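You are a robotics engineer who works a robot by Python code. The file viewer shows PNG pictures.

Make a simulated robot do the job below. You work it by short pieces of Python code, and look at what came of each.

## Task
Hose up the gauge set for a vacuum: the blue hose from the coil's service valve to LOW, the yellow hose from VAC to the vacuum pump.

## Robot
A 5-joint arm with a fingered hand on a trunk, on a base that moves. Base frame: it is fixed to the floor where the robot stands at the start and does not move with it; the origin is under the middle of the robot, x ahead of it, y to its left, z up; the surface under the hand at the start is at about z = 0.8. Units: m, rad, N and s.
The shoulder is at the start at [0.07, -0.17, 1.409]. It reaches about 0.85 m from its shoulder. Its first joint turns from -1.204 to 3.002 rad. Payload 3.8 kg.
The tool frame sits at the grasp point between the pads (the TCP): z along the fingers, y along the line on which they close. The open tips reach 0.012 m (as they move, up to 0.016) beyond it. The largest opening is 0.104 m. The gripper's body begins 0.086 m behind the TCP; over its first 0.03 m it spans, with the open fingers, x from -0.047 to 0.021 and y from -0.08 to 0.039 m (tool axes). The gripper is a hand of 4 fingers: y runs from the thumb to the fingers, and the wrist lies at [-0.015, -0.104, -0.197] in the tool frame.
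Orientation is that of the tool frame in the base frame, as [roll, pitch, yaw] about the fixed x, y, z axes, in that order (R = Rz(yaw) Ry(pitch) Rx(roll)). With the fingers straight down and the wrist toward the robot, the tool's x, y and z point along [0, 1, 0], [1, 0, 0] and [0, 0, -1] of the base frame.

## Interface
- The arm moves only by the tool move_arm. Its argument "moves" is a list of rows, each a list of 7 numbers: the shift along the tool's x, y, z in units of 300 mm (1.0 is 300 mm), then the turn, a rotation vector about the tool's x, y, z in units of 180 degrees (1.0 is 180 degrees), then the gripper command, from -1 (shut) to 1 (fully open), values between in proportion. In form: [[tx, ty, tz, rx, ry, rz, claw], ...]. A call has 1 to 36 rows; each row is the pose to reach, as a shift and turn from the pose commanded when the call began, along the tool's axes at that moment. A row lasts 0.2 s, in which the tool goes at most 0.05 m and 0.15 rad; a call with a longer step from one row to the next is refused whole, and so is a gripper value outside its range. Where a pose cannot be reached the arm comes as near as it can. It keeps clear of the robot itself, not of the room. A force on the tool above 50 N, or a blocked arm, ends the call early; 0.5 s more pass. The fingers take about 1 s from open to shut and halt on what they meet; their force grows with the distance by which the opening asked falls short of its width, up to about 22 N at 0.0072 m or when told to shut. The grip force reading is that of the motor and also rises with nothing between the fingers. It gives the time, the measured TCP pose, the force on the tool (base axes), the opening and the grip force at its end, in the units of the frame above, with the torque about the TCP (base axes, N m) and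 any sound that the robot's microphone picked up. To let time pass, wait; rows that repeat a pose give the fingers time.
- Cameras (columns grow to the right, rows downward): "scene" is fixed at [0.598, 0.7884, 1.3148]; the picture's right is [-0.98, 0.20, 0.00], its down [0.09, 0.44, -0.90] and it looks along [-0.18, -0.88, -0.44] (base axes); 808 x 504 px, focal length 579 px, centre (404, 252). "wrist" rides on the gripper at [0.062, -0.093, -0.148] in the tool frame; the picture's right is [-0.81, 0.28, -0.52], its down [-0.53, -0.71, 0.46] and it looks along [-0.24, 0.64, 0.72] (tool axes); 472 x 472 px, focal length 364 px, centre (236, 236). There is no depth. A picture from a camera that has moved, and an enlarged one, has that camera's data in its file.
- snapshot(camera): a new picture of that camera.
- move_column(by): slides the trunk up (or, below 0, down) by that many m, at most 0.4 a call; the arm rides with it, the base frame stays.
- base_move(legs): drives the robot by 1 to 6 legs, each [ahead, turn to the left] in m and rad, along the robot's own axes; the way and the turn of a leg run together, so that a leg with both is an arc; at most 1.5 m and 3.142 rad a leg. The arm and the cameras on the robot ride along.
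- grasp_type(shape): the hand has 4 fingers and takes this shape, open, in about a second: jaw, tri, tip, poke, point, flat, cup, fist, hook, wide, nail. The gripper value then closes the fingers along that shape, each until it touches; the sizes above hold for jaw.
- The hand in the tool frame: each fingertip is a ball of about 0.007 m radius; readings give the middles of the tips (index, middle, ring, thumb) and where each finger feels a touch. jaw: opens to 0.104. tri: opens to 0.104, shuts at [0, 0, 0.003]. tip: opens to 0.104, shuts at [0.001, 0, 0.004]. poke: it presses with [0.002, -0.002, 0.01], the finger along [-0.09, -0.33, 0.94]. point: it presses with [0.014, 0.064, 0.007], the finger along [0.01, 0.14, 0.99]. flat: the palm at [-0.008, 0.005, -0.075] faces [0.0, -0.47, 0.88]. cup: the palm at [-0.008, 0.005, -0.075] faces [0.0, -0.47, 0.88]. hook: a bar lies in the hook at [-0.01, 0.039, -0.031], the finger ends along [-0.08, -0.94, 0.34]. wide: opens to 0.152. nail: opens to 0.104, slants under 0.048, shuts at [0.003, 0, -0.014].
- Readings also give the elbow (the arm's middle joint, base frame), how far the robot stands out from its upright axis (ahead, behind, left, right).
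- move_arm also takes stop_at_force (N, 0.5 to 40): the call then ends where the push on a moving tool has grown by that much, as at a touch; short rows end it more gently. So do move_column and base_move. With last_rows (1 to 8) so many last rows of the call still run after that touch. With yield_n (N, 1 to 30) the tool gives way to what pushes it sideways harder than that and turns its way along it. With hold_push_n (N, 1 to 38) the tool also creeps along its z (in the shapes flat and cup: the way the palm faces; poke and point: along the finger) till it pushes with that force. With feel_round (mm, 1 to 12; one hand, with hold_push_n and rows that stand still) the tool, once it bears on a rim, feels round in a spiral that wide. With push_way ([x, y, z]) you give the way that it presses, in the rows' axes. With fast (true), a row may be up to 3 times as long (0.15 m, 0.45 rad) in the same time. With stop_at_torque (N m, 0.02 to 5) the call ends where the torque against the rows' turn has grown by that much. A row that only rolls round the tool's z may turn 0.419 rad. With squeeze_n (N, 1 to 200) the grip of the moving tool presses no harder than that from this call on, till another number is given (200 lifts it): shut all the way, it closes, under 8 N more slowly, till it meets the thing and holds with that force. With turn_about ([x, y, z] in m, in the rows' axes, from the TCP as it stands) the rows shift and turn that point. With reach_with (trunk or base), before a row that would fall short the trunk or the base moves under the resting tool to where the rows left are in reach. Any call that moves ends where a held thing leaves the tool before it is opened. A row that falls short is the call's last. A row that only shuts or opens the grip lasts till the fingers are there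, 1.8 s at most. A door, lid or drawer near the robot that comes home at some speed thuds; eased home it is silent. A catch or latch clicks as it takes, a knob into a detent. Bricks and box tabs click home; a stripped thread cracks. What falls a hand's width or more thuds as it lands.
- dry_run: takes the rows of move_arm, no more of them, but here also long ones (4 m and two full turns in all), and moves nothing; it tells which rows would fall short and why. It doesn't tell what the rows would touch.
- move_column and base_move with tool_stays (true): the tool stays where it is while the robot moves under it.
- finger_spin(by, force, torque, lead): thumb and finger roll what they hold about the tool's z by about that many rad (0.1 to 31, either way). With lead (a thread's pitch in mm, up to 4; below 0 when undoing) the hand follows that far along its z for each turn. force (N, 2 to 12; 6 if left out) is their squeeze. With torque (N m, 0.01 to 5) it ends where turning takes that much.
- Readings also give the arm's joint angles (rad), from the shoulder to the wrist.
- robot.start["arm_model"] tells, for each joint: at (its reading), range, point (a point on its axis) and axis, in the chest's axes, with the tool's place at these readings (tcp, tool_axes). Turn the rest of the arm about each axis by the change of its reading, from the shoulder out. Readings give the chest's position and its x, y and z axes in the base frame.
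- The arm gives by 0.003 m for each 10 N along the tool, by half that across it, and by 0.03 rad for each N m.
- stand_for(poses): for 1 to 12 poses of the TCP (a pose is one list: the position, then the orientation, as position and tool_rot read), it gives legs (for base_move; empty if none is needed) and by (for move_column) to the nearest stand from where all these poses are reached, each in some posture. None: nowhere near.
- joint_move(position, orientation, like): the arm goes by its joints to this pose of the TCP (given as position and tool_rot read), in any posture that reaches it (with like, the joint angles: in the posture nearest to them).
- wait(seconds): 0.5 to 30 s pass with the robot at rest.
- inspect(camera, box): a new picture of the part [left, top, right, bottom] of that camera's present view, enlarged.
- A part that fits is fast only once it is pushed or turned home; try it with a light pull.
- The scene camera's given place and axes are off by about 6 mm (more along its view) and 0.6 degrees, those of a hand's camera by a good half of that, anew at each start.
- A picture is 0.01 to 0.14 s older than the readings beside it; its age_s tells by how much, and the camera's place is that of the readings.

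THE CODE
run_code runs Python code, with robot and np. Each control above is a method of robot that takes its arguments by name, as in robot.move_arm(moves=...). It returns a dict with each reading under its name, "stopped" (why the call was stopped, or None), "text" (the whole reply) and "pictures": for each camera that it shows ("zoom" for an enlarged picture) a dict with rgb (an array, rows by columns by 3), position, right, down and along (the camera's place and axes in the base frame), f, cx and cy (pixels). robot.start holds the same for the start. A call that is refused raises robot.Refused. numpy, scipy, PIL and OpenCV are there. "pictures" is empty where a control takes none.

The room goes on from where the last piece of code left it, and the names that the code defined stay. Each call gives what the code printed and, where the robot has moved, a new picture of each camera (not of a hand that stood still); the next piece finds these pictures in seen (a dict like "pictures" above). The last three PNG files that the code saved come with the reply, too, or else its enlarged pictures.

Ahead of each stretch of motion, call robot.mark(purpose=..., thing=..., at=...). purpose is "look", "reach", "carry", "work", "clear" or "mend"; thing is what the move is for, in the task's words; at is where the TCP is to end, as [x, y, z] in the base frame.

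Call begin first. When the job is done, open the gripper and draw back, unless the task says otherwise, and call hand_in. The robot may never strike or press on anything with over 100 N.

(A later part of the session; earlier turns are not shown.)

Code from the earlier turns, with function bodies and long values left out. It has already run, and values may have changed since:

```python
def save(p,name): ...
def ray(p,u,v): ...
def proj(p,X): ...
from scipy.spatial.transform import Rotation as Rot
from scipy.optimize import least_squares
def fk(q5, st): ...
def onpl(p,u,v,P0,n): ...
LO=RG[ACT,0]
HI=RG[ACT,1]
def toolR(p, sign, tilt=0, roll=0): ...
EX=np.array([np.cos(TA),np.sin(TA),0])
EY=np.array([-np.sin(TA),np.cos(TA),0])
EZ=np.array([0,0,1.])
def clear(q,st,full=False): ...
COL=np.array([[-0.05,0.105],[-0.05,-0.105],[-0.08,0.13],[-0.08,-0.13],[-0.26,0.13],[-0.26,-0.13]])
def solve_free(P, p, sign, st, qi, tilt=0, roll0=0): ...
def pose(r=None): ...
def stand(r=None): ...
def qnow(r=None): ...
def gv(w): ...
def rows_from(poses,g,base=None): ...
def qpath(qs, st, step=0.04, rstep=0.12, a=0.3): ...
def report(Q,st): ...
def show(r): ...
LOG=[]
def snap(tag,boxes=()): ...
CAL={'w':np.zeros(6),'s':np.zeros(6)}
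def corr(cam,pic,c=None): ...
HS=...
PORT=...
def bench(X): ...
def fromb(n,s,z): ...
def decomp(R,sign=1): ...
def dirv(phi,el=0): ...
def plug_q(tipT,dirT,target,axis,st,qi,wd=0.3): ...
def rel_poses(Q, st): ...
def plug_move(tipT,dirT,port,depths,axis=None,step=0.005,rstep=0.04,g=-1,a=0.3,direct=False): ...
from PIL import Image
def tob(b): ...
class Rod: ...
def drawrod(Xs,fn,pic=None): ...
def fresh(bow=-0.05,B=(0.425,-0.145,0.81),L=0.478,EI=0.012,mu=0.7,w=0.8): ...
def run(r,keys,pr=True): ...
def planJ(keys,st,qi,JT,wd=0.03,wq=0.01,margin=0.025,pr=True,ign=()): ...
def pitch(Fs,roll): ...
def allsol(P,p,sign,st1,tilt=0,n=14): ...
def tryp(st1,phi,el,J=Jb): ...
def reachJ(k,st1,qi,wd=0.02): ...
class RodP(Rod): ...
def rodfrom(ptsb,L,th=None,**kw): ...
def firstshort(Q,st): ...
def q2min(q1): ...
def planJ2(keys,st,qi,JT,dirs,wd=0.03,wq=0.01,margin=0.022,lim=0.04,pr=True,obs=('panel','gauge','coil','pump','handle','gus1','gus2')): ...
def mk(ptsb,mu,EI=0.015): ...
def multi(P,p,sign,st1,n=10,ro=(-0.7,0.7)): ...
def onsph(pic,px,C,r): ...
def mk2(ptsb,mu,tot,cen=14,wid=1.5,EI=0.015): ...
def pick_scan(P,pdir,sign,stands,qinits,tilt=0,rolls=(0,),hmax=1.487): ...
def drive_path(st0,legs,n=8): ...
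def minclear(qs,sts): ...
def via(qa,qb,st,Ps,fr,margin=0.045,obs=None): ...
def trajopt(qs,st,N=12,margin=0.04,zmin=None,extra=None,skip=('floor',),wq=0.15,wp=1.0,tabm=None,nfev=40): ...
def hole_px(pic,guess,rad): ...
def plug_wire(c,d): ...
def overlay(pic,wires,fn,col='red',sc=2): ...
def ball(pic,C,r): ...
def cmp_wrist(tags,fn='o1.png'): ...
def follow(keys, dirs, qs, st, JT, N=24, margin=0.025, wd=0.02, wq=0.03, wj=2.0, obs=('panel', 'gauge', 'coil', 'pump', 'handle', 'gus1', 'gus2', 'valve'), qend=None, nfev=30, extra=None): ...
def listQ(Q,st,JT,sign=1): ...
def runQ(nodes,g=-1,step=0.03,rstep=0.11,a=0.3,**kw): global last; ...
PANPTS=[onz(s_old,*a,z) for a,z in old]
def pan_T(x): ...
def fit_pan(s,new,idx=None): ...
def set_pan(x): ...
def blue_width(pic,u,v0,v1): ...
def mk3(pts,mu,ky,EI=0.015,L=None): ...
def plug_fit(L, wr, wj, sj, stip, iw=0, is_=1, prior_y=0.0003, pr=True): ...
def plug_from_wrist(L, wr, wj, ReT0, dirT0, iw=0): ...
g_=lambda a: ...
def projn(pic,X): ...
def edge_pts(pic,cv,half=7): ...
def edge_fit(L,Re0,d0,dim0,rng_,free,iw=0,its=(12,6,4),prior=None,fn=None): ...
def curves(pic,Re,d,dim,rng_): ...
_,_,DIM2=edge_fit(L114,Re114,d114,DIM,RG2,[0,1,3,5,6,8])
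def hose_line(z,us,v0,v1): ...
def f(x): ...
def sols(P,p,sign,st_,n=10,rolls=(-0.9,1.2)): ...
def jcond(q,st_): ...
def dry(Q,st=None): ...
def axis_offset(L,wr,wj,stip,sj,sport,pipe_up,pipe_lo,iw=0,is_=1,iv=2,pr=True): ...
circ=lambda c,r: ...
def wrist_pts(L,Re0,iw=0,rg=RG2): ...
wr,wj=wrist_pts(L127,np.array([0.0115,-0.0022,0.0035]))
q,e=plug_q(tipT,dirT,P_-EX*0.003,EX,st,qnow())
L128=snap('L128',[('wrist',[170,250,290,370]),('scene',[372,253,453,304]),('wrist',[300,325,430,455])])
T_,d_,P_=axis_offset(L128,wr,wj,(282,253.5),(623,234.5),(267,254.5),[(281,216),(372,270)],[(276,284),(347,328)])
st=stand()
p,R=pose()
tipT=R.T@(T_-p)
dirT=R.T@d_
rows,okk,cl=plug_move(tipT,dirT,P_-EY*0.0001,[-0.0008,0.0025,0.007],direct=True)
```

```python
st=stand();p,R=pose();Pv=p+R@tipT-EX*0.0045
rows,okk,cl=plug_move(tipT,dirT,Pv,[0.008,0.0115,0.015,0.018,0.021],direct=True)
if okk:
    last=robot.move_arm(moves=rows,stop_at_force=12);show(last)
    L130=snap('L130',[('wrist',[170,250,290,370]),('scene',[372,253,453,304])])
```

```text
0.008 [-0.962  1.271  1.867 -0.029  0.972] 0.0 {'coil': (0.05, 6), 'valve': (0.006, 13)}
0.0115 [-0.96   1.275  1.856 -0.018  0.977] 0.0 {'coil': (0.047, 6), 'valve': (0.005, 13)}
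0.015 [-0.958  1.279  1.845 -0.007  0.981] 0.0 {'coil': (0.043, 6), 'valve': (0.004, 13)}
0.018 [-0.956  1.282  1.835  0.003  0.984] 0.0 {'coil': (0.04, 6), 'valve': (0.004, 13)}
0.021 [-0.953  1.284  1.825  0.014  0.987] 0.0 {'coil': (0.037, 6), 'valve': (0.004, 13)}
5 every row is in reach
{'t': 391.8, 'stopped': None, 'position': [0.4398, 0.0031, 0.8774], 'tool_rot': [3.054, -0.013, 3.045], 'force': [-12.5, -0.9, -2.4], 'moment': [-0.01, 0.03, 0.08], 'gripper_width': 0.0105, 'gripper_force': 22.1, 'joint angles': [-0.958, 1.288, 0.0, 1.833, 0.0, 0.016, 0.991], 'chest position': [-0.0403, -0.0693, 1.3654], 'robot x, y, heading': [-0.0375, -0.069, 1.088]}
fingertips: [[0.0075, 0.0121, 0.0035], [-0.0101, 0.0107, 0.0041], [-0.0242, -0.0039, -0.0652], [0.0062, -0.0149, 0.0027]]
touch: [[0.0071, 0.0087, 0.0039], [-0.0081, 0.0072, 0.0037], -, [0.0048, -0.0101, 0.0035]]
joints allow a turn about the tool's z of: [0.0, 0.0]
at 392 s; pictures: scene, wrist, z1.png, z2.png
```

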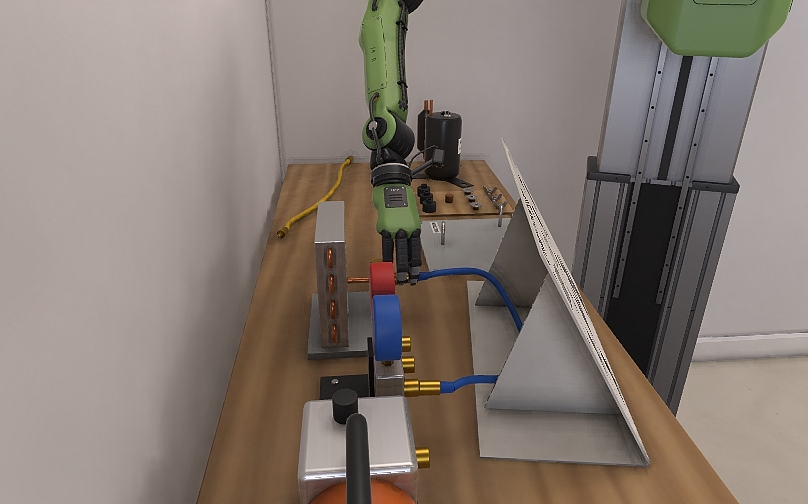

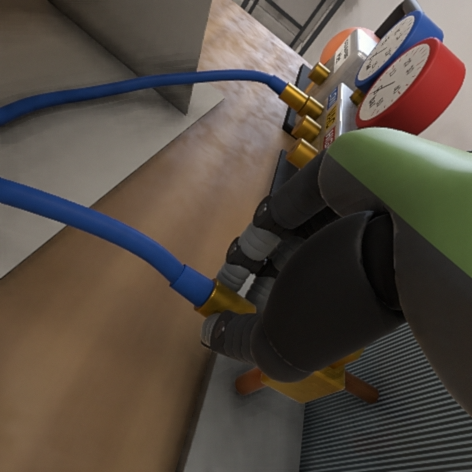

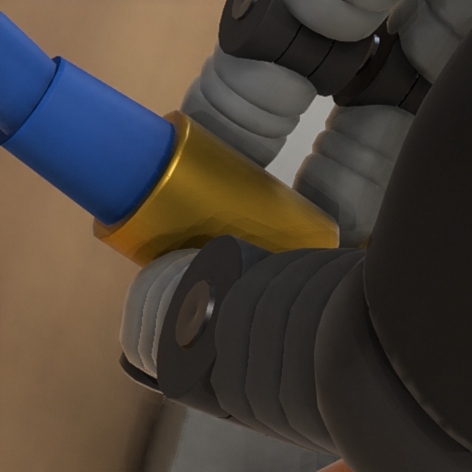

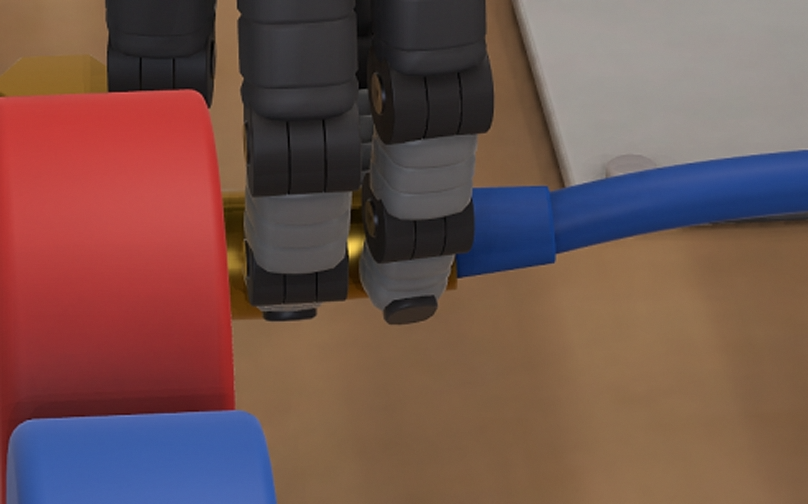

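```python
tags=[L['tag'] for L in LOG];i0=tags.index('inLOW')
for L in LOG[i0:i0+9]:
    r=L['r'];print(L['tag'],r['t'],r['position'],r['force'],r['gripper_width'],r.get('touch'),[r['fingertips'][i] for i in (0,1,3)],[l for l in r['text'].split('\n') if 'sound' in l or 'click' in l or 'snap' in l])
cmp_wrist(tags[i0+2:i0+7])
```

```text
inLOW 151.9 [0.4544, 0.2657, 0.8737] [-1.4, -0.7, 0.0] 0.0112 [[0.01, 0.0075, 0.0023], [-0.0087, 0.0106, 0.0036], None, [-0.0007, -0.0092, 0.003]] [[0.0104, 0.0123, 0.0038], [-0.0079, 0.0143, 0.0031], [-0.0019, -0.0145, 0.004]] []
inLOW2 153.8 [0.465, 0.2648, 0.871] [-10.0, 0.1, 0.2] 0.0116 [[0.0088, 0.0071, 0.0031], [-0.0091, 0.0103, 0.0031], None, [-0.0042, -0.0084, 0.0033]] [[0.0104, 0.0123, 0.0038], [-0.009, 0.0134, 0.0029], [-0.0035, -0.0133, 0.0023]] []
inLOW3 155.2 [0.4647, 0.2632, 0.8709] [-16.0, 0.7, -1.1] 0.0116 [[0.0089, 0.0074, 0.0018], [-0.0095, 0.0096, 0.003], None, [-0.0053, -0.0082, 0.0034]] [[0.0082, 0.0109, 0.0042], [-0.009, 0.0134, 0.0029], [-0.0048, -0.0135, 0.0019]] []
unload 156.1 [0.4646, 0.2643, 0.8715] [-5.8, 0.6, -3.4] 0.0111 [[0.0087, 0.0081, 0.0037], [-0.0088, 0.0099, 0.0027], None, [-0.0042, -0.0077, 0.0038]] [[0.0102, 0.0121, 0.0036], [-0.0086, 0.0142, 0.003], [-0.0037, -0.0131, 0.0022]] []
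slid 158.3 [0.4546, 0.2651, 0.8727] [2.7, 2.5, 1.1] 0.0256 None [[0.008, 0.0203, 0.0042], [-0.0092, 0.0192, 0.0051], [0.0004, -0.0209, 0.0026]] []
regrip 160.1 [0.4555, 0.266, 0.8695] [-1.6, -0.3, -0.5] 0.0071 [[0.0086, 0.0068, 0.0035], [-0.0048, 0.0083, 0.0036], None, [0.0006, -0.0087, 0.0016]] [[0.0091, 0.011, 0.0039], [-0.0069, 0.0117, 0.0047], [-0.0002, -0.0136, 0.004]] []
pullLOW 163.6 [0.4594, 0.266, 0.871] [3.0, 0.8, 0.8] 0.0067 [[0.0088, 0.0066, 0.0033], [-0.0082, 0.0076, 0.0027], None, [0.0001, -0.008, 0.001]] [[0.0104, 0.0114, 0.0039], [-0.0089, 0.0111, 0.0036], [-0.0004, -0.0123, 0.0023]] []
afterLOW 169.3 [0.5065, -0.1486, 0.967] [0.9, -0.1, 0.0] 0.0343 None [[0.0096, 0.0243, 0.0042], [-0.009, 0.0234, 0.0035], [0.0003, -0.0257, 0.0028]] []
hovB 171.1 [0.4415, -0.2138, 0.9659] [0.5, 0.2, -0.5] 0.0341 None [[0.0096, 0.0243, 0.0042], [-0.009, 0.0234, 0.0035], [0.0003, -0.0257, 0.0028]] []
at 392 s; pictures: o1.png
```

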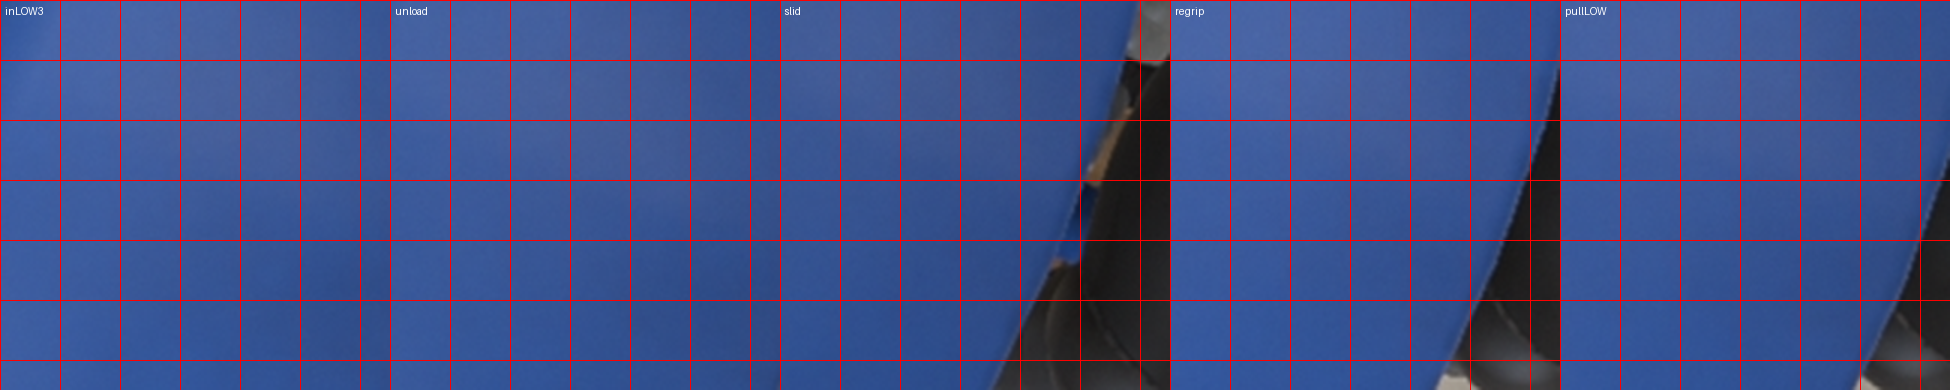

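```python
st=stand();pf,Rf,_=fk(qnow(),st);qs=[];q=qnow()
for dn,dz in ((-0.005,0),(-0.006,0),(-0.0135,-0.001),(-0.0205,-0.0015)):
    q,ro,e=solve_free(pf+EX*dn+EZ*dz,-Rf[:,0],-1,st,q,0,0);qs.append(q)
rows=rows_from(rel_poses(qs,st),[-1,gv(0.026),gv(0.026),gv(0.026)]);t=robot.dry_run(moves=rows)['text'].split('\n')[0];print(t)
if 'every row' in t:
    last=robot.move_arm(moves=rows);show(last)
    L131=snap('L131',[('wrist',[170,250,290,370]),('scene',[372,253,453,304])])
```

```text
every row is in reach
{'t': 393.5, 'stopped': None, 'position': [0.4256, 0.0057, 0.8734], 'tool_rot': [3.04, -0.008, 3.044], 'force': [-0.2, 0.0, -0.1], 'moment': [-0.01, -0.02, -0.01], 'gripper_width': 0.0265, 'gripper_force': 0.2, 'joint angles': [-0.956, 1.237, 0.0, 1.873, 0.0, -0.024, 0.941], 'chest position': [-0.038, -0.0682, 1.3651], 'robot x, y, heading': [-0.0375, -0.0689, 1.088]}
fingertips: [[0.0088, 0.0197, 0.0033], [-0.0095, 0.0211, 0.0043], [-0.0255, -0.0071, -0.0564], [0.0012, -0.0208, 0.0031]]
joints allow a turn about the tool's z of: [0.0, 0.0]
at 394 s; pictures: scene, wrist, z1.png, z2.png
```

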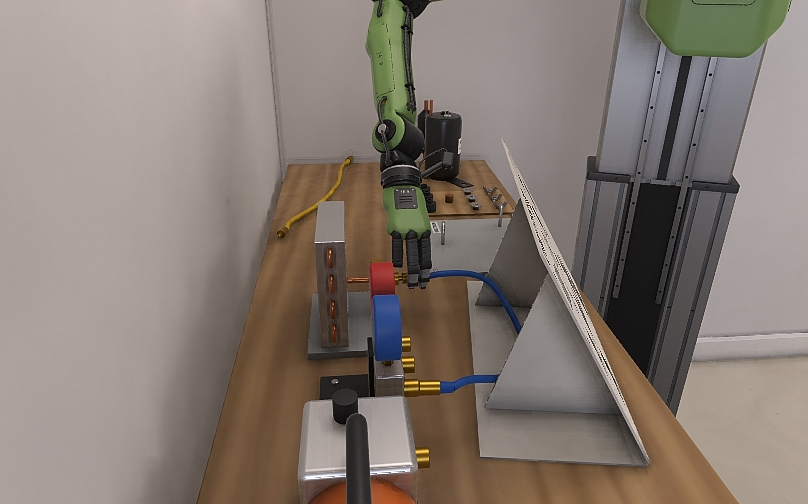

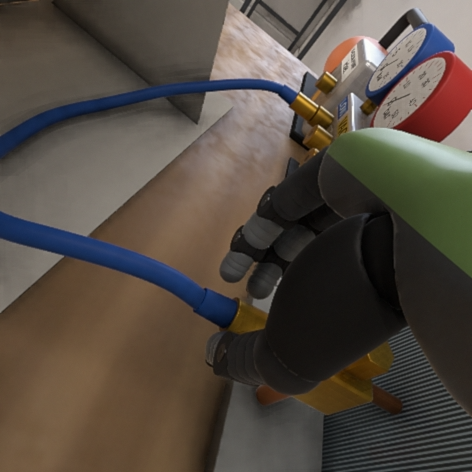

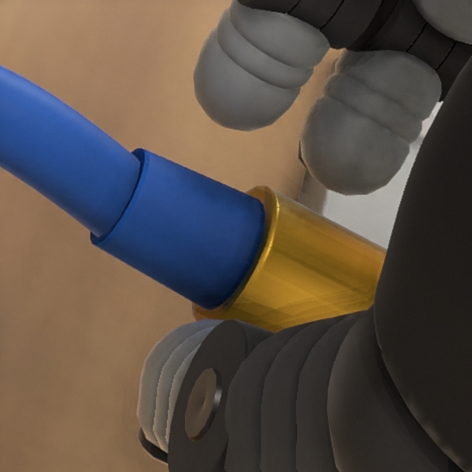

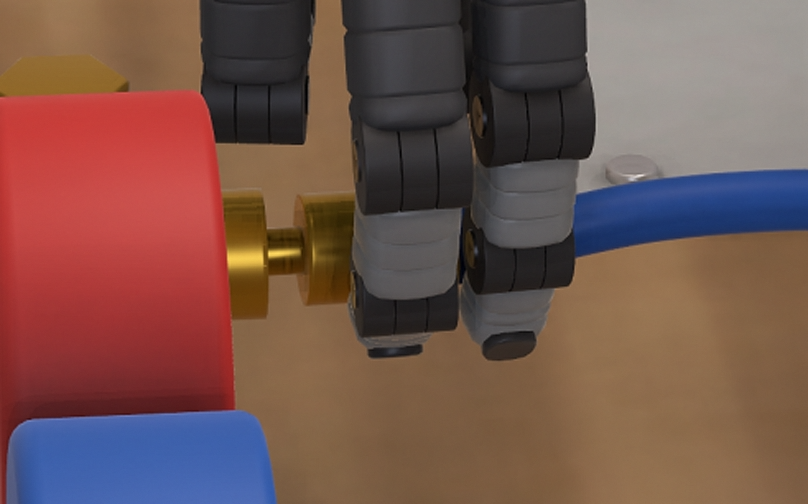

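```python
p,R=pose();w=corr('w',L131['z'][0]);Re0=R.T@(onpl(w,232,253,p+R[:,2]*0.003,R[:,2])-p);print(Re0)
ReE,dE,_=edge_fit(L131,Re0,np.array([-0.999,0.05,0.04]),DIM2,dict(jun=(-70,80),up=(0.1,0.9),lo=(0.1,0.85),nut=(0.12,0.6)),range(5),its=(14,8,4))
print('axis by the port',R.T@(P_-EX*0.03-p),R.T@EX)
```

```text
[ 0.0029 -0.0048  0.003 ]
rear [ 0.0029 -0.0045  0.0035] dir [-0.996  0.088  0.03 ] dim [0.0061 0.0072 0.0166 0.0087] rms 0.27 sd [0.0001 0.0001 0.0002 0.0069 0.011 ]
axis by the port [ 0.0051 -0.0018  0.0028] [-1.     -0.0028 -0.0083]
at 394 s; pictures: none, as the robot has not moved
```

```python
st=stand();pf,Rf,_=fk(qnow(),st)
q1,ro,e=solve_free(pf-EY*0.001,-Rf[:,0],-1,st,qnow(),0,0)
last=robot.move_arm(moves=rows_from(rel_poses([q1,q1],st),[gv(0.026),-1]),squeeze_n=200);show(last)
st=stand();pf,Rf,_=fk(qnow(),st);qs=[];q=qnow()
for dn in (0.004,0.008,0.011,0.014,0.016):
    q,ro,e=solve_free(pf+EX*dn-EZ*0.0005,-Rf[:,0],-1,st,q,0,0);qs.append(q)
rows=rows_from(rel_poses(qs,st),-1);t=robot.dry_run(moves=rows)['text'].split('\n')[0];print(t)
if 'every row' in t and not last['stopped']:
    last=robot.move_arm(moves=rows,stop_at_force=22);show(last)
L132=snap('L132',[('wrist',[170,250,290,370]),('scene',[372,253,453,304])])
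```

```text
{'t': 394.8, 'stopped': None, 'position': [0.4249, 0.0036, 0.8726], 'tool_rot': [3.046, -0.009, 3.042], 'force': [0.1, 0.3, -0.1], 'moment': [0.06, -0.02, 0.04], 'gripper_width': 0.0143, 'gripper_force': 22.6, 'joint angles': [-0.962, 1.244, 0.0, 1.874, 0.0, -0.028, 0.948], 'chest position': [-0.038, -0.0685, 1.365], 'robot x, y, heading': [-0.0375, -0.069, 1.088]}
fingertips: [[0.0074, 0.009, 0.0042], [-0.0078, 0.0125, 0.0033], [-0.0254, -0.0074, -0.0577], [-0.0008, -0.0163, 0.0017]]
touch: [[0.0071, 0.005, 0.0039], [-0.0092, 0.0065, 0.0036], -, [-0.0001, -0.0109, 0.002]]
joints allow a turn about the tool's z of: [0.0, 0.0]
every row is in reach
{'t': 395.9, 'stopped': None, 'position': [0.4346, 0.0037, 0.8736], 'tool_rot': [3.034, -0.015, 3.04], 'force': [-12.9, 1.4, -0.4], 'moment': [0.02, 0.0, 0.06], 'gripper_width': 0.0103, 'gripper_force': 21.9, 'joint angles': [-0.951, 1.248, 0.0, 1.831, 0.0, 0.024, 0.962], 'chest position': [-0.0404, -0.0685, 1.3648], 'robot x, y, heading': [-0.0375, -0.069, 1.088]}
fingertips: [[0.0108, 0.0087, 0.0047], [-0.0078, 0.0125, 0.0033], [-0.0248, -0.0047, -0.0642], [0.0036, -0.0151, 0.002]]
touch: [[0.0104, 0.0056, 0.004], [-0.0075, 0.0074, 0.0039], -, [0.0028, -0.0104, 0.0015]]
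joints allow a turn about the tool's z of: [0.0, 0.0]
heard: snap
at 396 s; pictures: scene, wrist, z1.png, z2.png
```

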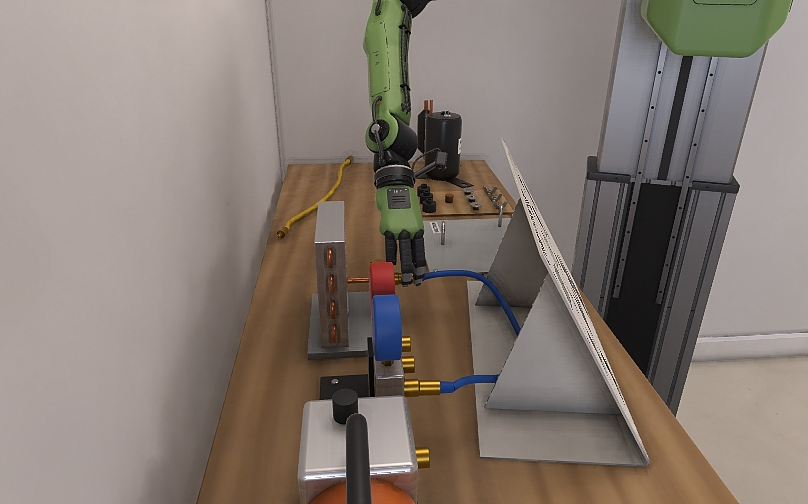

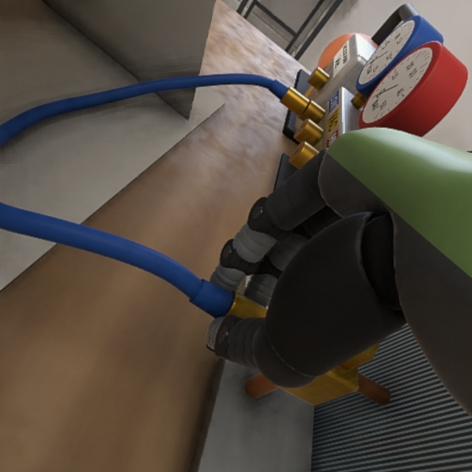

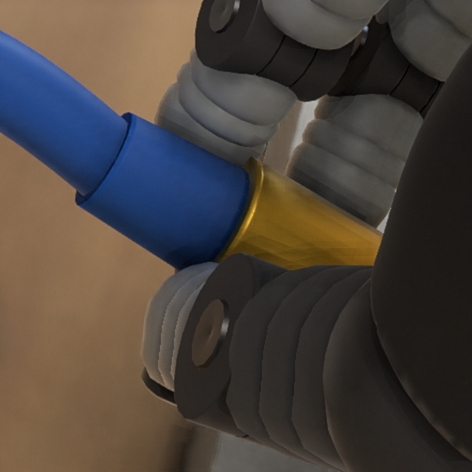

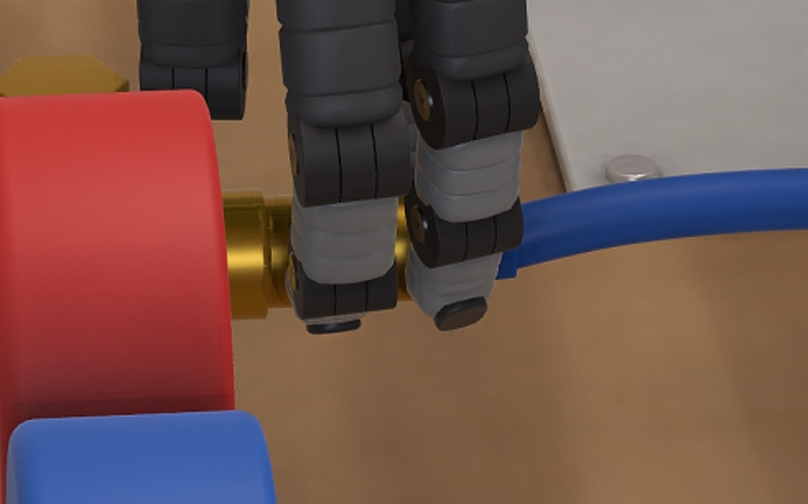

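```python
st=stand();pf,Rf,_=fk(qnow(),st);qs=[];q=qnow()
for dn in (-0.005,-0.010,-0.0135,-0.0155):
    q,ro,e=solve_free(pf+EX*dn,-Rf[:,0],-1,st,q,0,0);qs.append(q)
rows=rows_from(rel_poses(qs,st),-1);t=robot.dry_run(moves=rows)['text'].split('\n')[0];print(t)
if 'every row' in t:
    last=robot.move_arm(moves=rows);show(last)
L133=snap('L133',[('scene',[372,253,453,304])])
```

```text
every row is in reach
{'t': 396.4, 'stopped': None, 'position': [0.433, 0.0038, 0.8734], 'tool_rot': [3.034, -0.014, 3.04], 'force': [-5.7, 1.2, 0.7], 'moment': [0.03, -0.02, -0.04], 'gripper_width': 0.0113, 'gripper_force': 21.5, 'joint angles': [-0.951, 1.246, 0.0, 1.84, 0.0, 0.014, 0.956], 'chest position': [-0.0389, -0.0679, 1.3642], 'robot x, y, heading': [-0.0375, -0.0689, 1.088]}
fingertips: [[0.0103, 0.009, 0.0035], [-0.0078, 0.0125, 0.0033], [-0.0248, -0.0037, -0.0663], [0.0021, -0.0151, 0.0021]]
touch: [[0.0092, 0.0049, 0.0034], [-0.0077, 0.0071, 0.0044], -, [0.0015, -0.0098, 0.0024]]
out of reach, approached as far as the arm can: row 2 (row 2: the arm can't take that pose from this posture; short by 0.006 m and 0.0 rad)
joints allow a turn about the tool's z of: [0.0, 0.0]
at 396 s; pictures: scene, wrist, z1.png
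```

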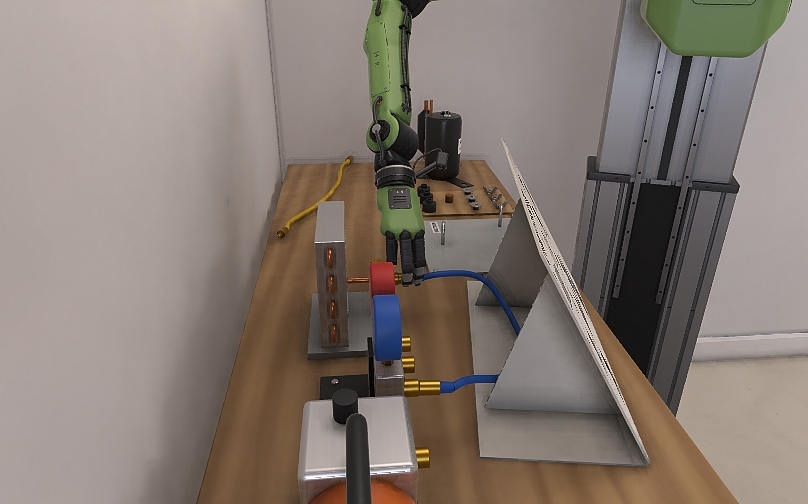

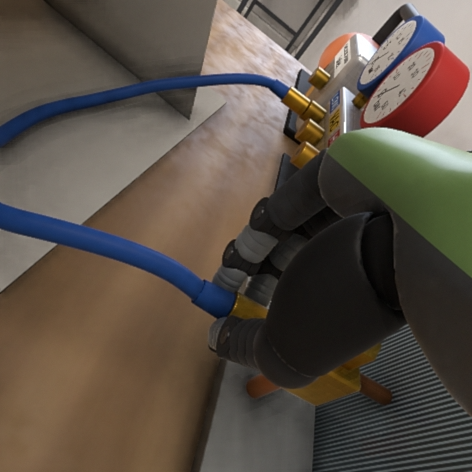

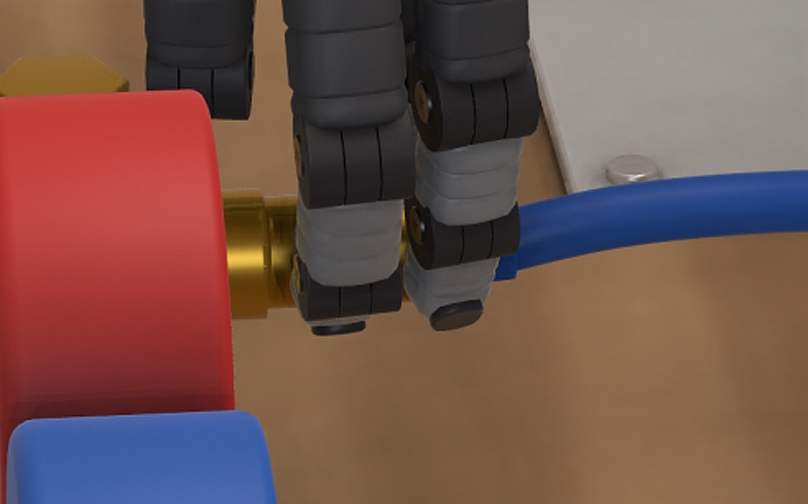

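```python
st=stand();pf,Rf,_=fk(qnow(),st);qs=[];q=qnow()
for dn in (-0.0025,-0.005,-0.0075,-0.010):
    q,ro,e=solve_free(pf+EX*dn,-Rf[:,0],-1,st,q,0,0);qs.append(q)
rows=rows_from(rel_poses(qs,st),-1);t=robot.dry_run(moves=rows)['text'].split('\n')[0];print(t)
if 'every row' in t:
    last=robot.move_arm(moves=rows);show(last)
L134=snap('L134',[('scene',[372,253,453,304])])
```

```text
every row is in reach
{'t': 397.5, 'stopped': None, 'position': [0.43, 0.0043, 0.8726], 'tool_rot': [3.04, -0.004, 3.041], 'force': [6.2, -0.6, 2.4], 'moment': [0.0, -0.04, -0.06], 'gripper_width': 0.0118, 'gripper_force': 22.6, 'joint angles': [-0.955, 1.239, 0.0, 1.861, 0.0, -0.017, 0.941], 'chest position': [-0.0368, -0.0685, 1.3654], 'robot x, y, heading': [-0.0375, -0.0689, 1.088]}
fingertips: [[0.0086, 0.0076, 0.0026], [-0.0092, 0.012, 0.0028], [-0.0248, -0.0037, -0.0663], [-0.0008, -0.0154, 0.0027]]
touch: [[0.009, 0.004, 0.0039], [-0.0086, 0.0066, 0.0031], -, [-0.0003, -0.0114, 0.002]]
joints allow a turn about the tool's z of: [0.0, 0.0]
at 397 s; pictures: scene, wrist, z1.png
```

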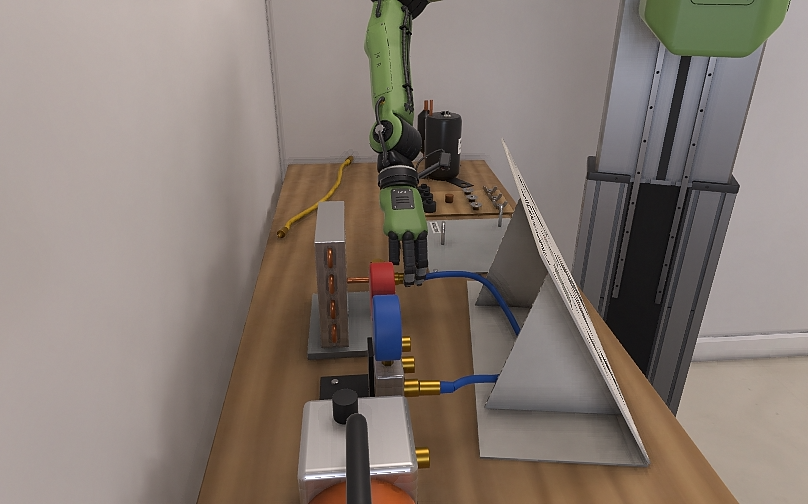

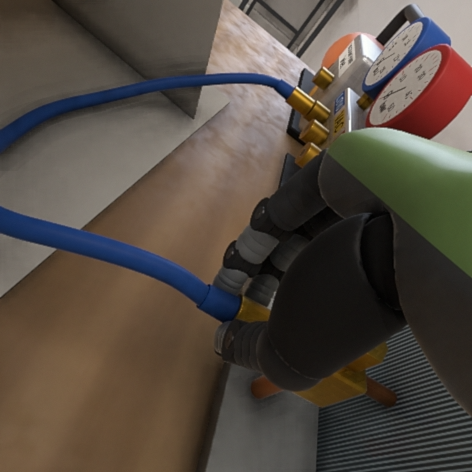

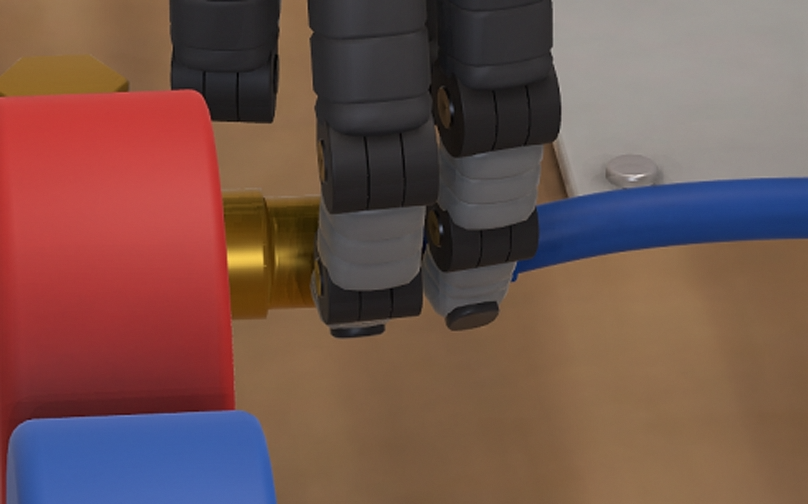

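```python
s=corr('s',L134['s']);Z=robot.inspect(camera='scene',box=[440,380,700,504])['pictures']['zoom'];save(Z,'z1.png')
Z2=robot.inspect(camera='scene',box=[430,120,600,330])['pictures']['zoom'];save(Z2,'z2.png')
```

```text
at 397 s; pictures: z1.png, z2.png
```

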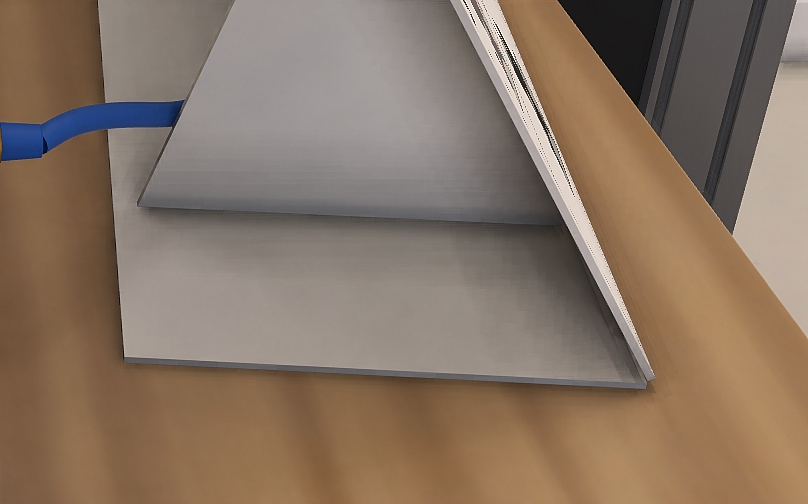

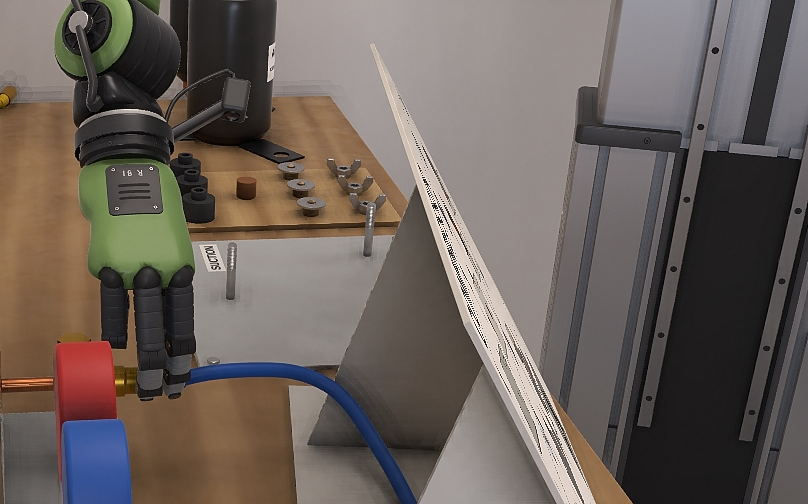

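```python
import time
L135=snap('now',[('scene',[440,380,700,504]),('scene',[330,200,808,504])])
save(L135['s'],'s.png'); 
print(HS); print(PANPTS, [bench(p).round(3) for p in PANPTS])
print(LO,HI); print(COL)
print(CAL)
```

```text
[[-0.015 -0.104 -0.197  0.048]
 [-0.015 -0.085 -0.172  0.036]
 [-0.015 -0.068 -0.148  0.037]
 [ 0.064 -0.097 -0.153  0.018]
 [ 0.066 -0.103 -0.16   0.018]
 [ 0.003 -0.03  -0.105  0.021]
 [-0.026 -0.03  -0.105  0.021]
 [ 0.006  0.015 -0.08   0.018]
 [-0.029  0.015 -0.08   0.018]
 [ 0.012  0.04  -0.035  0.009]
 [-0.01   0.045 -0.037  0.009]
 [ 0.    -0.035 -0.075  0.016]
 [ 0.    -0.035 -0.03   0.009]
 [-0.028  0.025 -0.04   0.009]]
[array([0.4215, 0.369 , 0.802 ]), array([0.2347, 0.4055, 0.802 ]), array([0.3976, 0.2906, 0.804 ]), array([ 0.3061, -0.0382,  1.064 ])] [array([0.382, 0.41 , 0.802]), array([0.193, 0.427, 0.802]), array([0.366, 0.329, 0.804]), array([ 0.308, -0.007,  1.064])]
[-1.1519 -0.4014  0.0349 -2.0071 -3.002 ] [2.9671 2.5656 2.5133 2.0071 3.002 ]
[[-0.05   0.105]
 [-0.05  -0.105]
 [-0.08   0.13 ]
 [-0.08  -0.13 ]
 [-0.26   0.13 ]
 [-0.26  -0.13 ]]
{'w': array([-0.0036,  0.    ,  0.0073,  0.0009,  0.0066,  0.0085]), 's': array([-0.0022,  0.0001,  0.0005, -0.    , -0.0009,  0.0008])}
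at 397 s; pictures: z1.png, z2.png, s.png
```

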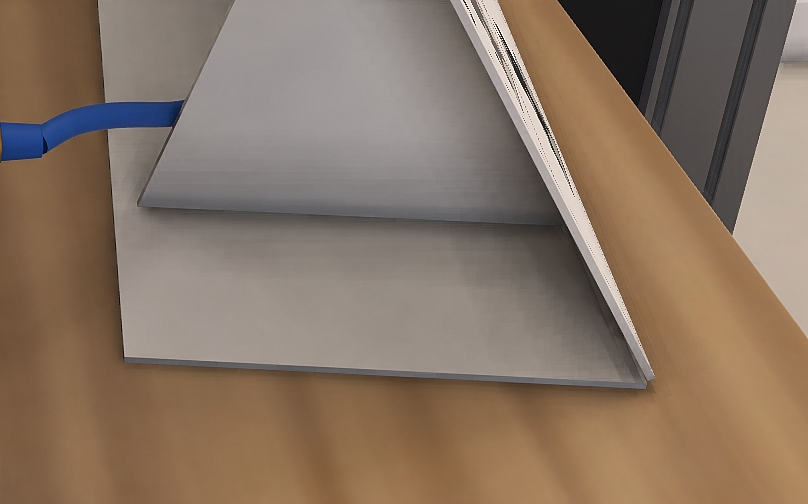

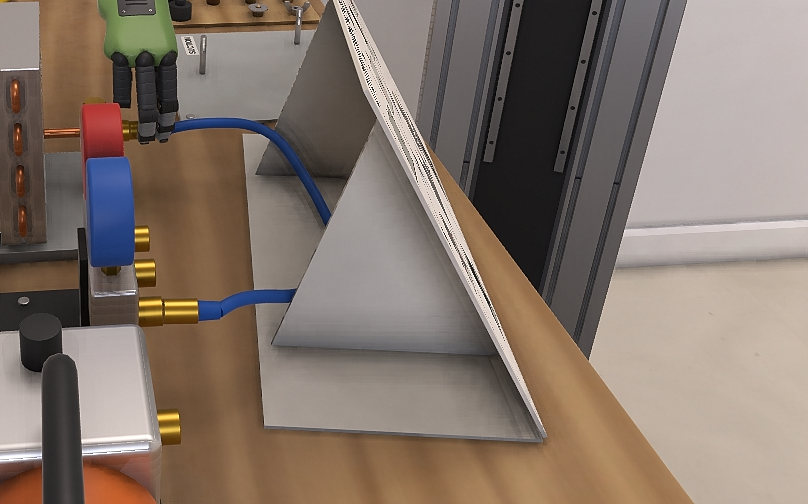

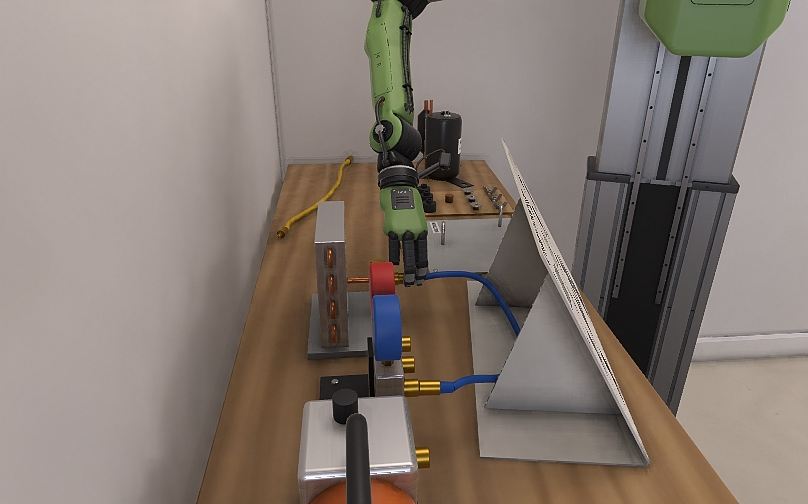

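```python
s=corr('s',L135['s']); Z=L135['z'][0]
def zraw(u,v,box=(440,380,700,504),Z=Z):
    # zoom px -> raw px through rays
    o,d=ray(Z,u,v); return proj(L135['s'],o+d)
pts=[zraw(125,361),zraw(647,387),zraw(139,207)];print(pts)
xp=fit_pan(s,pts,[0,1,2]); set_pan(xp)
st=stand();qa=qnow();print(st,qa)
def pushq(P,roll,qi,st,wr=0.3,wy=0.05,yaw=0):
    Rw=toolR(dirv(np.degrees(-0.1012)+yaw),-1,0,np.radians(roll))
    def f(q):
        p,r,_=fk(q,st);e=Rot.from_matrix(Rw.T@r).as_rotvec()
        return np.r_[5*(p-P),wr*e[0],wy*e[1],wr*e[2]]
    r=least_squares(f,np.clip(qi,LO+0.051,HI-0.051),bounds=(LO+0.05,HI-0.05));return r.x
print(decomp(pose()[1],-1))
for ro in (-25,-35,-45):
  for P in [(0.30,-0.015,0.832),(0.30,0.03,0.832)]:
    q=pushq(fromb(*P),ro,qa,st);p,r,_=fk(q,st);print(ro,P,q.round(2),bench(p).round(3),decomp(r,-1),clear(q,st,True))
```

```text
[array([480.2627, 457.9885]), array([648.2743, 466.3571]), array([484.768 , 408.4248])]
shift (n,s) mm [-16.2 -39.6] turn deg -4.4 res [ 0.2 -0.4  0.3  0.2 -0.6  0.1]
gusset feet [array([0.32 , 0.03 , 0.804]), array([0.358, 0.278, 0.804])] top corner [ 0.275 -0.051  1.064]
[-0.0368 -0.0685  1.0869  1.3654] [-0.955  1.239  1.861 -0.017  0.941]
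{'phi': np.float64(-5.8), 'tilt': np.float64(-0.2), 'roll': np.float64(-5.8)}
-25 (0.3, -0.015, 0.832) [-1.02  0.68  1.73  0.44  0.42] [ 0.3   -0.015  0.832] {'phi': np.float64(-4.9), 'tilt': np.float64(-1.8), 'roll': np.float64(-25.0)} {'table': (0.034, 12), 'gus1': (0.015, 10)}
-25 (0.3, 0.03, 0.832) [-0.94  0.58  1.82  0.26  0.29] [0.3   0.03  0.832] {'phi': np.float64(-7.9), 'tilt': np.float64(4.2), 'roll': np.float64(-25.0)} {'panel': (0.058, 7), 'table': (0.034, 12), 'gus1': (0.004, 7), 'stud3': (0.054, 3)}
-35 (0.3, -0.015, 0.832) [-0.96  0.59  1.57  0.71  0.35] [ 0.3   -0.015  0.832] {'phi': np.float64(-5.4), 'tilt': np.float64(-0.6), 'roll': np.float64(-35.0)} {'table': (0.026, 12), 'gus1': (0.024, 10), 'stud': (0.03, 0)}
-35 (0.3, 0.03, 0.832) [-0.9   0.53  1.66  0.55  0.27] [0.3   0.03  0.832] {'phi': np.float64(-8.3), 'tilt': np.float64(3.3), 'roll': np.float64(-35.0)} {'table': (0.026, 12), 'gus1': (-0.003, 9), 'stud': (0.04, 0), 'stud3': (0.031, 3)}
-45 (0.3, -0.015, 0.832) [-0.88  0.51  1.39  0.98  0.3 ] [ 0.3   -0.015  0.832] {'phi': np.float64(-7.1), 'tilt': np.float64(1.2), 'roll': np.float64(-45.0)} {'table': (0.018, 12), 'gus1': (0.034, 10), 'stud': (0.001, 0), 'stud3': (0.052, 3)}
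-45 (0.3, 0.03, 0.832) [-0.83  0.46  1.48  0.83  0.24] [0.3   0.03  0.832] {'phi': np.float64(-9.7), 'tilt': np.float64(3.8), 'roll': np.float64(-45.0)} {'table': (0.018, 12), 'gus1': (-0.01, 9), 'stud': (0.008, 0), 'stud3': (0.01, 3)}
at 397 s; pictures: none, as the robot has not moved
```

```python
save(L135['w'],'w.png')
keysP=[((0.4255,0.0455,0.888),-6.5),((0.420,0.040,0.908),-9),((0.385,0.005,0.905),-18),((0.33,-0.022,0.865),-28),((0.302,-0.016,0.836),-32),((0.300,-0.004,0.833),-32)]
qs=[qa]
for P,ro in keysP:
    q=pushq(fromb(*P),ro,qs[-1],st,wr=0.15,wy=0.04,yaw=-4 if ro<-15 else 0);qs.append(q);p,r,_=fk(q,st);print(q.round(2),bench(p).round(3),[float(v) for v in decomp(r,-1).values()],clear(q,st,True))
print(bench(pose()[0]),bench(fk(qa,st)[0]))
Q=qpath(qs,st,step=0.024,rstep=0.09);report(Q,st)
rows=rows_from(rel_poses(Q,st),gv(0.028));print(robot.dry_run(moves=rows)['text'])
```

```text
[-0.99  1.35  1.77  0.23  1.14] [0.426 0.046 0.888] [-4.0, -11.2, -6.2] {'coil': (0.033, 6), 'valve': (0.012, 13)}
[-1.    1.38  1.65  0.52  1.27] [0.42  0.04  0.908] [-1.2, -22.1, -9.1] {'coil': (0.021, 6), 'valve': (0.025, 13)}
[-1.    1.18  1.57  0.77  1.17] [0.385 0.005 0.905] [1.8, -28.7, -18.4] {'coil': (0.054, 6), 'valve': (0.036, 13)}
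[-1.02  0.87  1.6   0.73  0.76] [ 0.33  -0.022  0.865] [0.1, -16.2, -28.3] {'gus1': (0.046, 9)}
[-0.98  0.64  1.61  0.66  0.47] [ 0.302 -0.016  0.836] [-5.7, -5.8, -32.1] {'table': (0.033, 12), 'gus1': (0.023, 9), 'stud': (0.04, 0)}
[-0.96  0.61  1.63  0.6   0.43] [ 0.3   -0.004  0.833] [-7.0, -4.0, -32.0] {'table': (0.03, 12), 'gus1': (0.011, 9), 'stud': (0.039, 0)}
[0.4274 0.0477 0.8726] [0.4279 0.0472 0.8729]
17 rows; end [ 0.2981 -0.0343  0.833 ] [-0.96  0.61  1.63  0.6   0.43] {'coil': (0.022, 6), 'valve': (0.006, 13), 'gus1': (0.011, 9), 'table': (0.03, 12), 'stud': (0.039, 0)}
every row is in reach
fingertips at the last pose, as now bent (base frame): [[0.287, -0.023, 0.834], [0.305, -0.022, 0.834], [0.319, -0.074, 0.883], [0.293, -0.044, 0.822]]
at 397 s; pictures: scene, wrist, w.png
```

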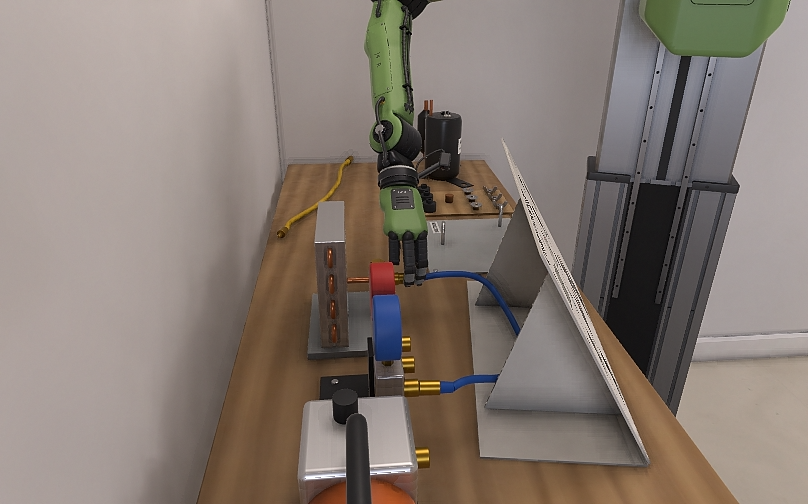

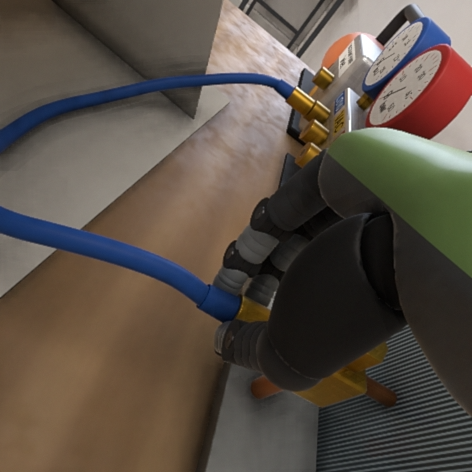

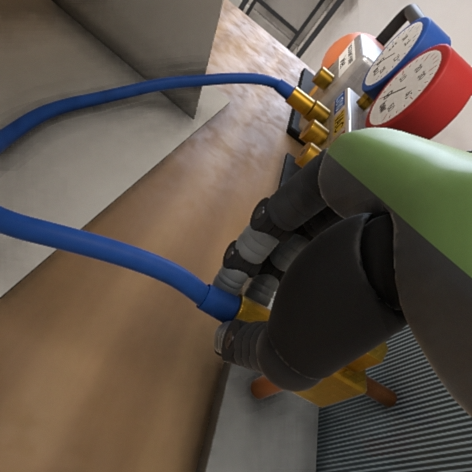

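```python
keysP=[((0.421,0.046,0.886),-6.5,0.15),((0.408,0.041,0.899),-8,0.06),((0.375,0.005,0.896),-15,0.04),((0.33,-0.020,0.865),-26,0.06),((0.304,-0.016,0.838),-32,0.15),((0.300,-0.004,0.833),-32,0.15)]
def pushq2(P,roll,qi,st,wroll,wt,wy,yaw=0):
    Rw=toolR(dirv(np.degrees(-0.1012)+yaw),-1,0,np.radians(roll))
    def f(q):
        p,r,_=fk(q,st);e=Rot.from_matrix(Rw.T@r).as_rotvec()
        return np.r_[5*(p-P),wroll*e[0],wt*e[1],wy*e[2]]
    return least_squares(f,np.clip(qi,LO+0.051,HI-0.051),bounds=(LO+0.05,HI-0.05)).x
qs=[qa]
for P,ro,w_ in keysP:
    q=pushq2(fromb(*P),ro,qs[-1],st,w_,0.06,0.06,yaw=-4 if ro<-15 else 0);qs.append(q)
Q=qpath(qs,st,step=0.024,rstep=0.09);listQ(Q,st,np.zeros(3),-1)
rows=rows_from(rel_poses(Q,st),gv(0.028));print(robot.dry_run(moves=rows)['text'])
```

```text
0 [-0.96  1.26  1.85  0.01  0.96] [0.428 0.047 0.875] [-5.0, -1.0, -5.7] {'valve': (0.007, 13)}
1 [-0.97  1.29  1.84  0.06  0.99] [0.426 0.047 0.878] [-3.5, -2.7, -5.7] {'valve': (0.009, 13)}
2 [-0.99  1.33  1.82  0.13  1.02] [0.424 0.047 0.883] [-1.6, -5.2, -6.0] {'valve': (0.013, 13)}
3 [-1.01  1.37  1.79  0.22  1.06] [0.418 0.045 0.889] [0.7, -8.5, -6.4] {'valve': (0.018, 13)}
4 [-1.03  1.41  1.77  0.33  1.1 ] [0.41  0.042 0.896] [3.4, -12.7, -7.0] {'valve': (0.026, 13)}
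5 [-1.03  1.4   1.72  0.46  1.09] [0.404 0.039 0.903] [6.5, -15.5, -10.0] {'valve': (0.033, 13)}
6 [-1.02  1.35  1.68  0.57  1.04] [0.4   0.032 0.906] [9.3, -16.4, -14.5] {}
7 [-1.01  1.28  1.63  0.68  0.97] [0.394 0.023 0.906] [11.3, -15.9, -19.4] {}
8 [-1.    1.19  1.6   0.75  0.89] [0.386 0.013 0.903] [12.1, -14.4, -24.2] {}
9 [-0.99  1.09  1.59  0.78  0.79] [0.373 0.004 0.894] [11.0, -12.0, -28.0] {}
10 [-1.01  1.01  1.6   0.77  0.71] [ 0.355 -0.006  0.883] [8.8, -10.4, -29.3] {}
11 [-1.02  0.92  1.62  0.74  0.63] [ 0.338 -0.016  0.871] [6.1, -8.9, -29.9] {}
12 [-1.02  0.82  1.62  0.71  0.54] [ 0.323 -0.022  0.858] [2.4, -6.5, -30.7] {}
13 [-1.01  0.73  1.62  0.69  0.47] [ 0.312 -0.02   0.848] [-0.7, -4.2, -31.8] {'gus1': (0.029, 9)}
14 [-0.99  0.66  1.62  0.66  0.42] [ 0.305 -0.016  0.839] [-3.4, -2.6, -32.3] {'gus1': (0.024, 9)}
15 [-0.98  0.62  1.63  0.62  0.39] [ 0.301 -0.009  0.834] [-5.2, -1.8, -32.2] {'table': (0.031, 12), 'gus1': (0.017, 9)}
16 [-0.97  0.61  1.64  0.6   0.38] [ 0.3   -0.004  0.833] [-6.0, -1.5, -32.1] {'table': (0.03, 12), 'gus1': (0.012, 9)}
every row is in reach
fingertips at the last pose, as now bent (base frame): [[0.286, -0.023, 0.833], [0.305, -0.022, 0.835], [0.317, -0.073, 0.884], [0.294, -0.044, 0.822]]
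at 397 s; pictures: scene, wrist
```

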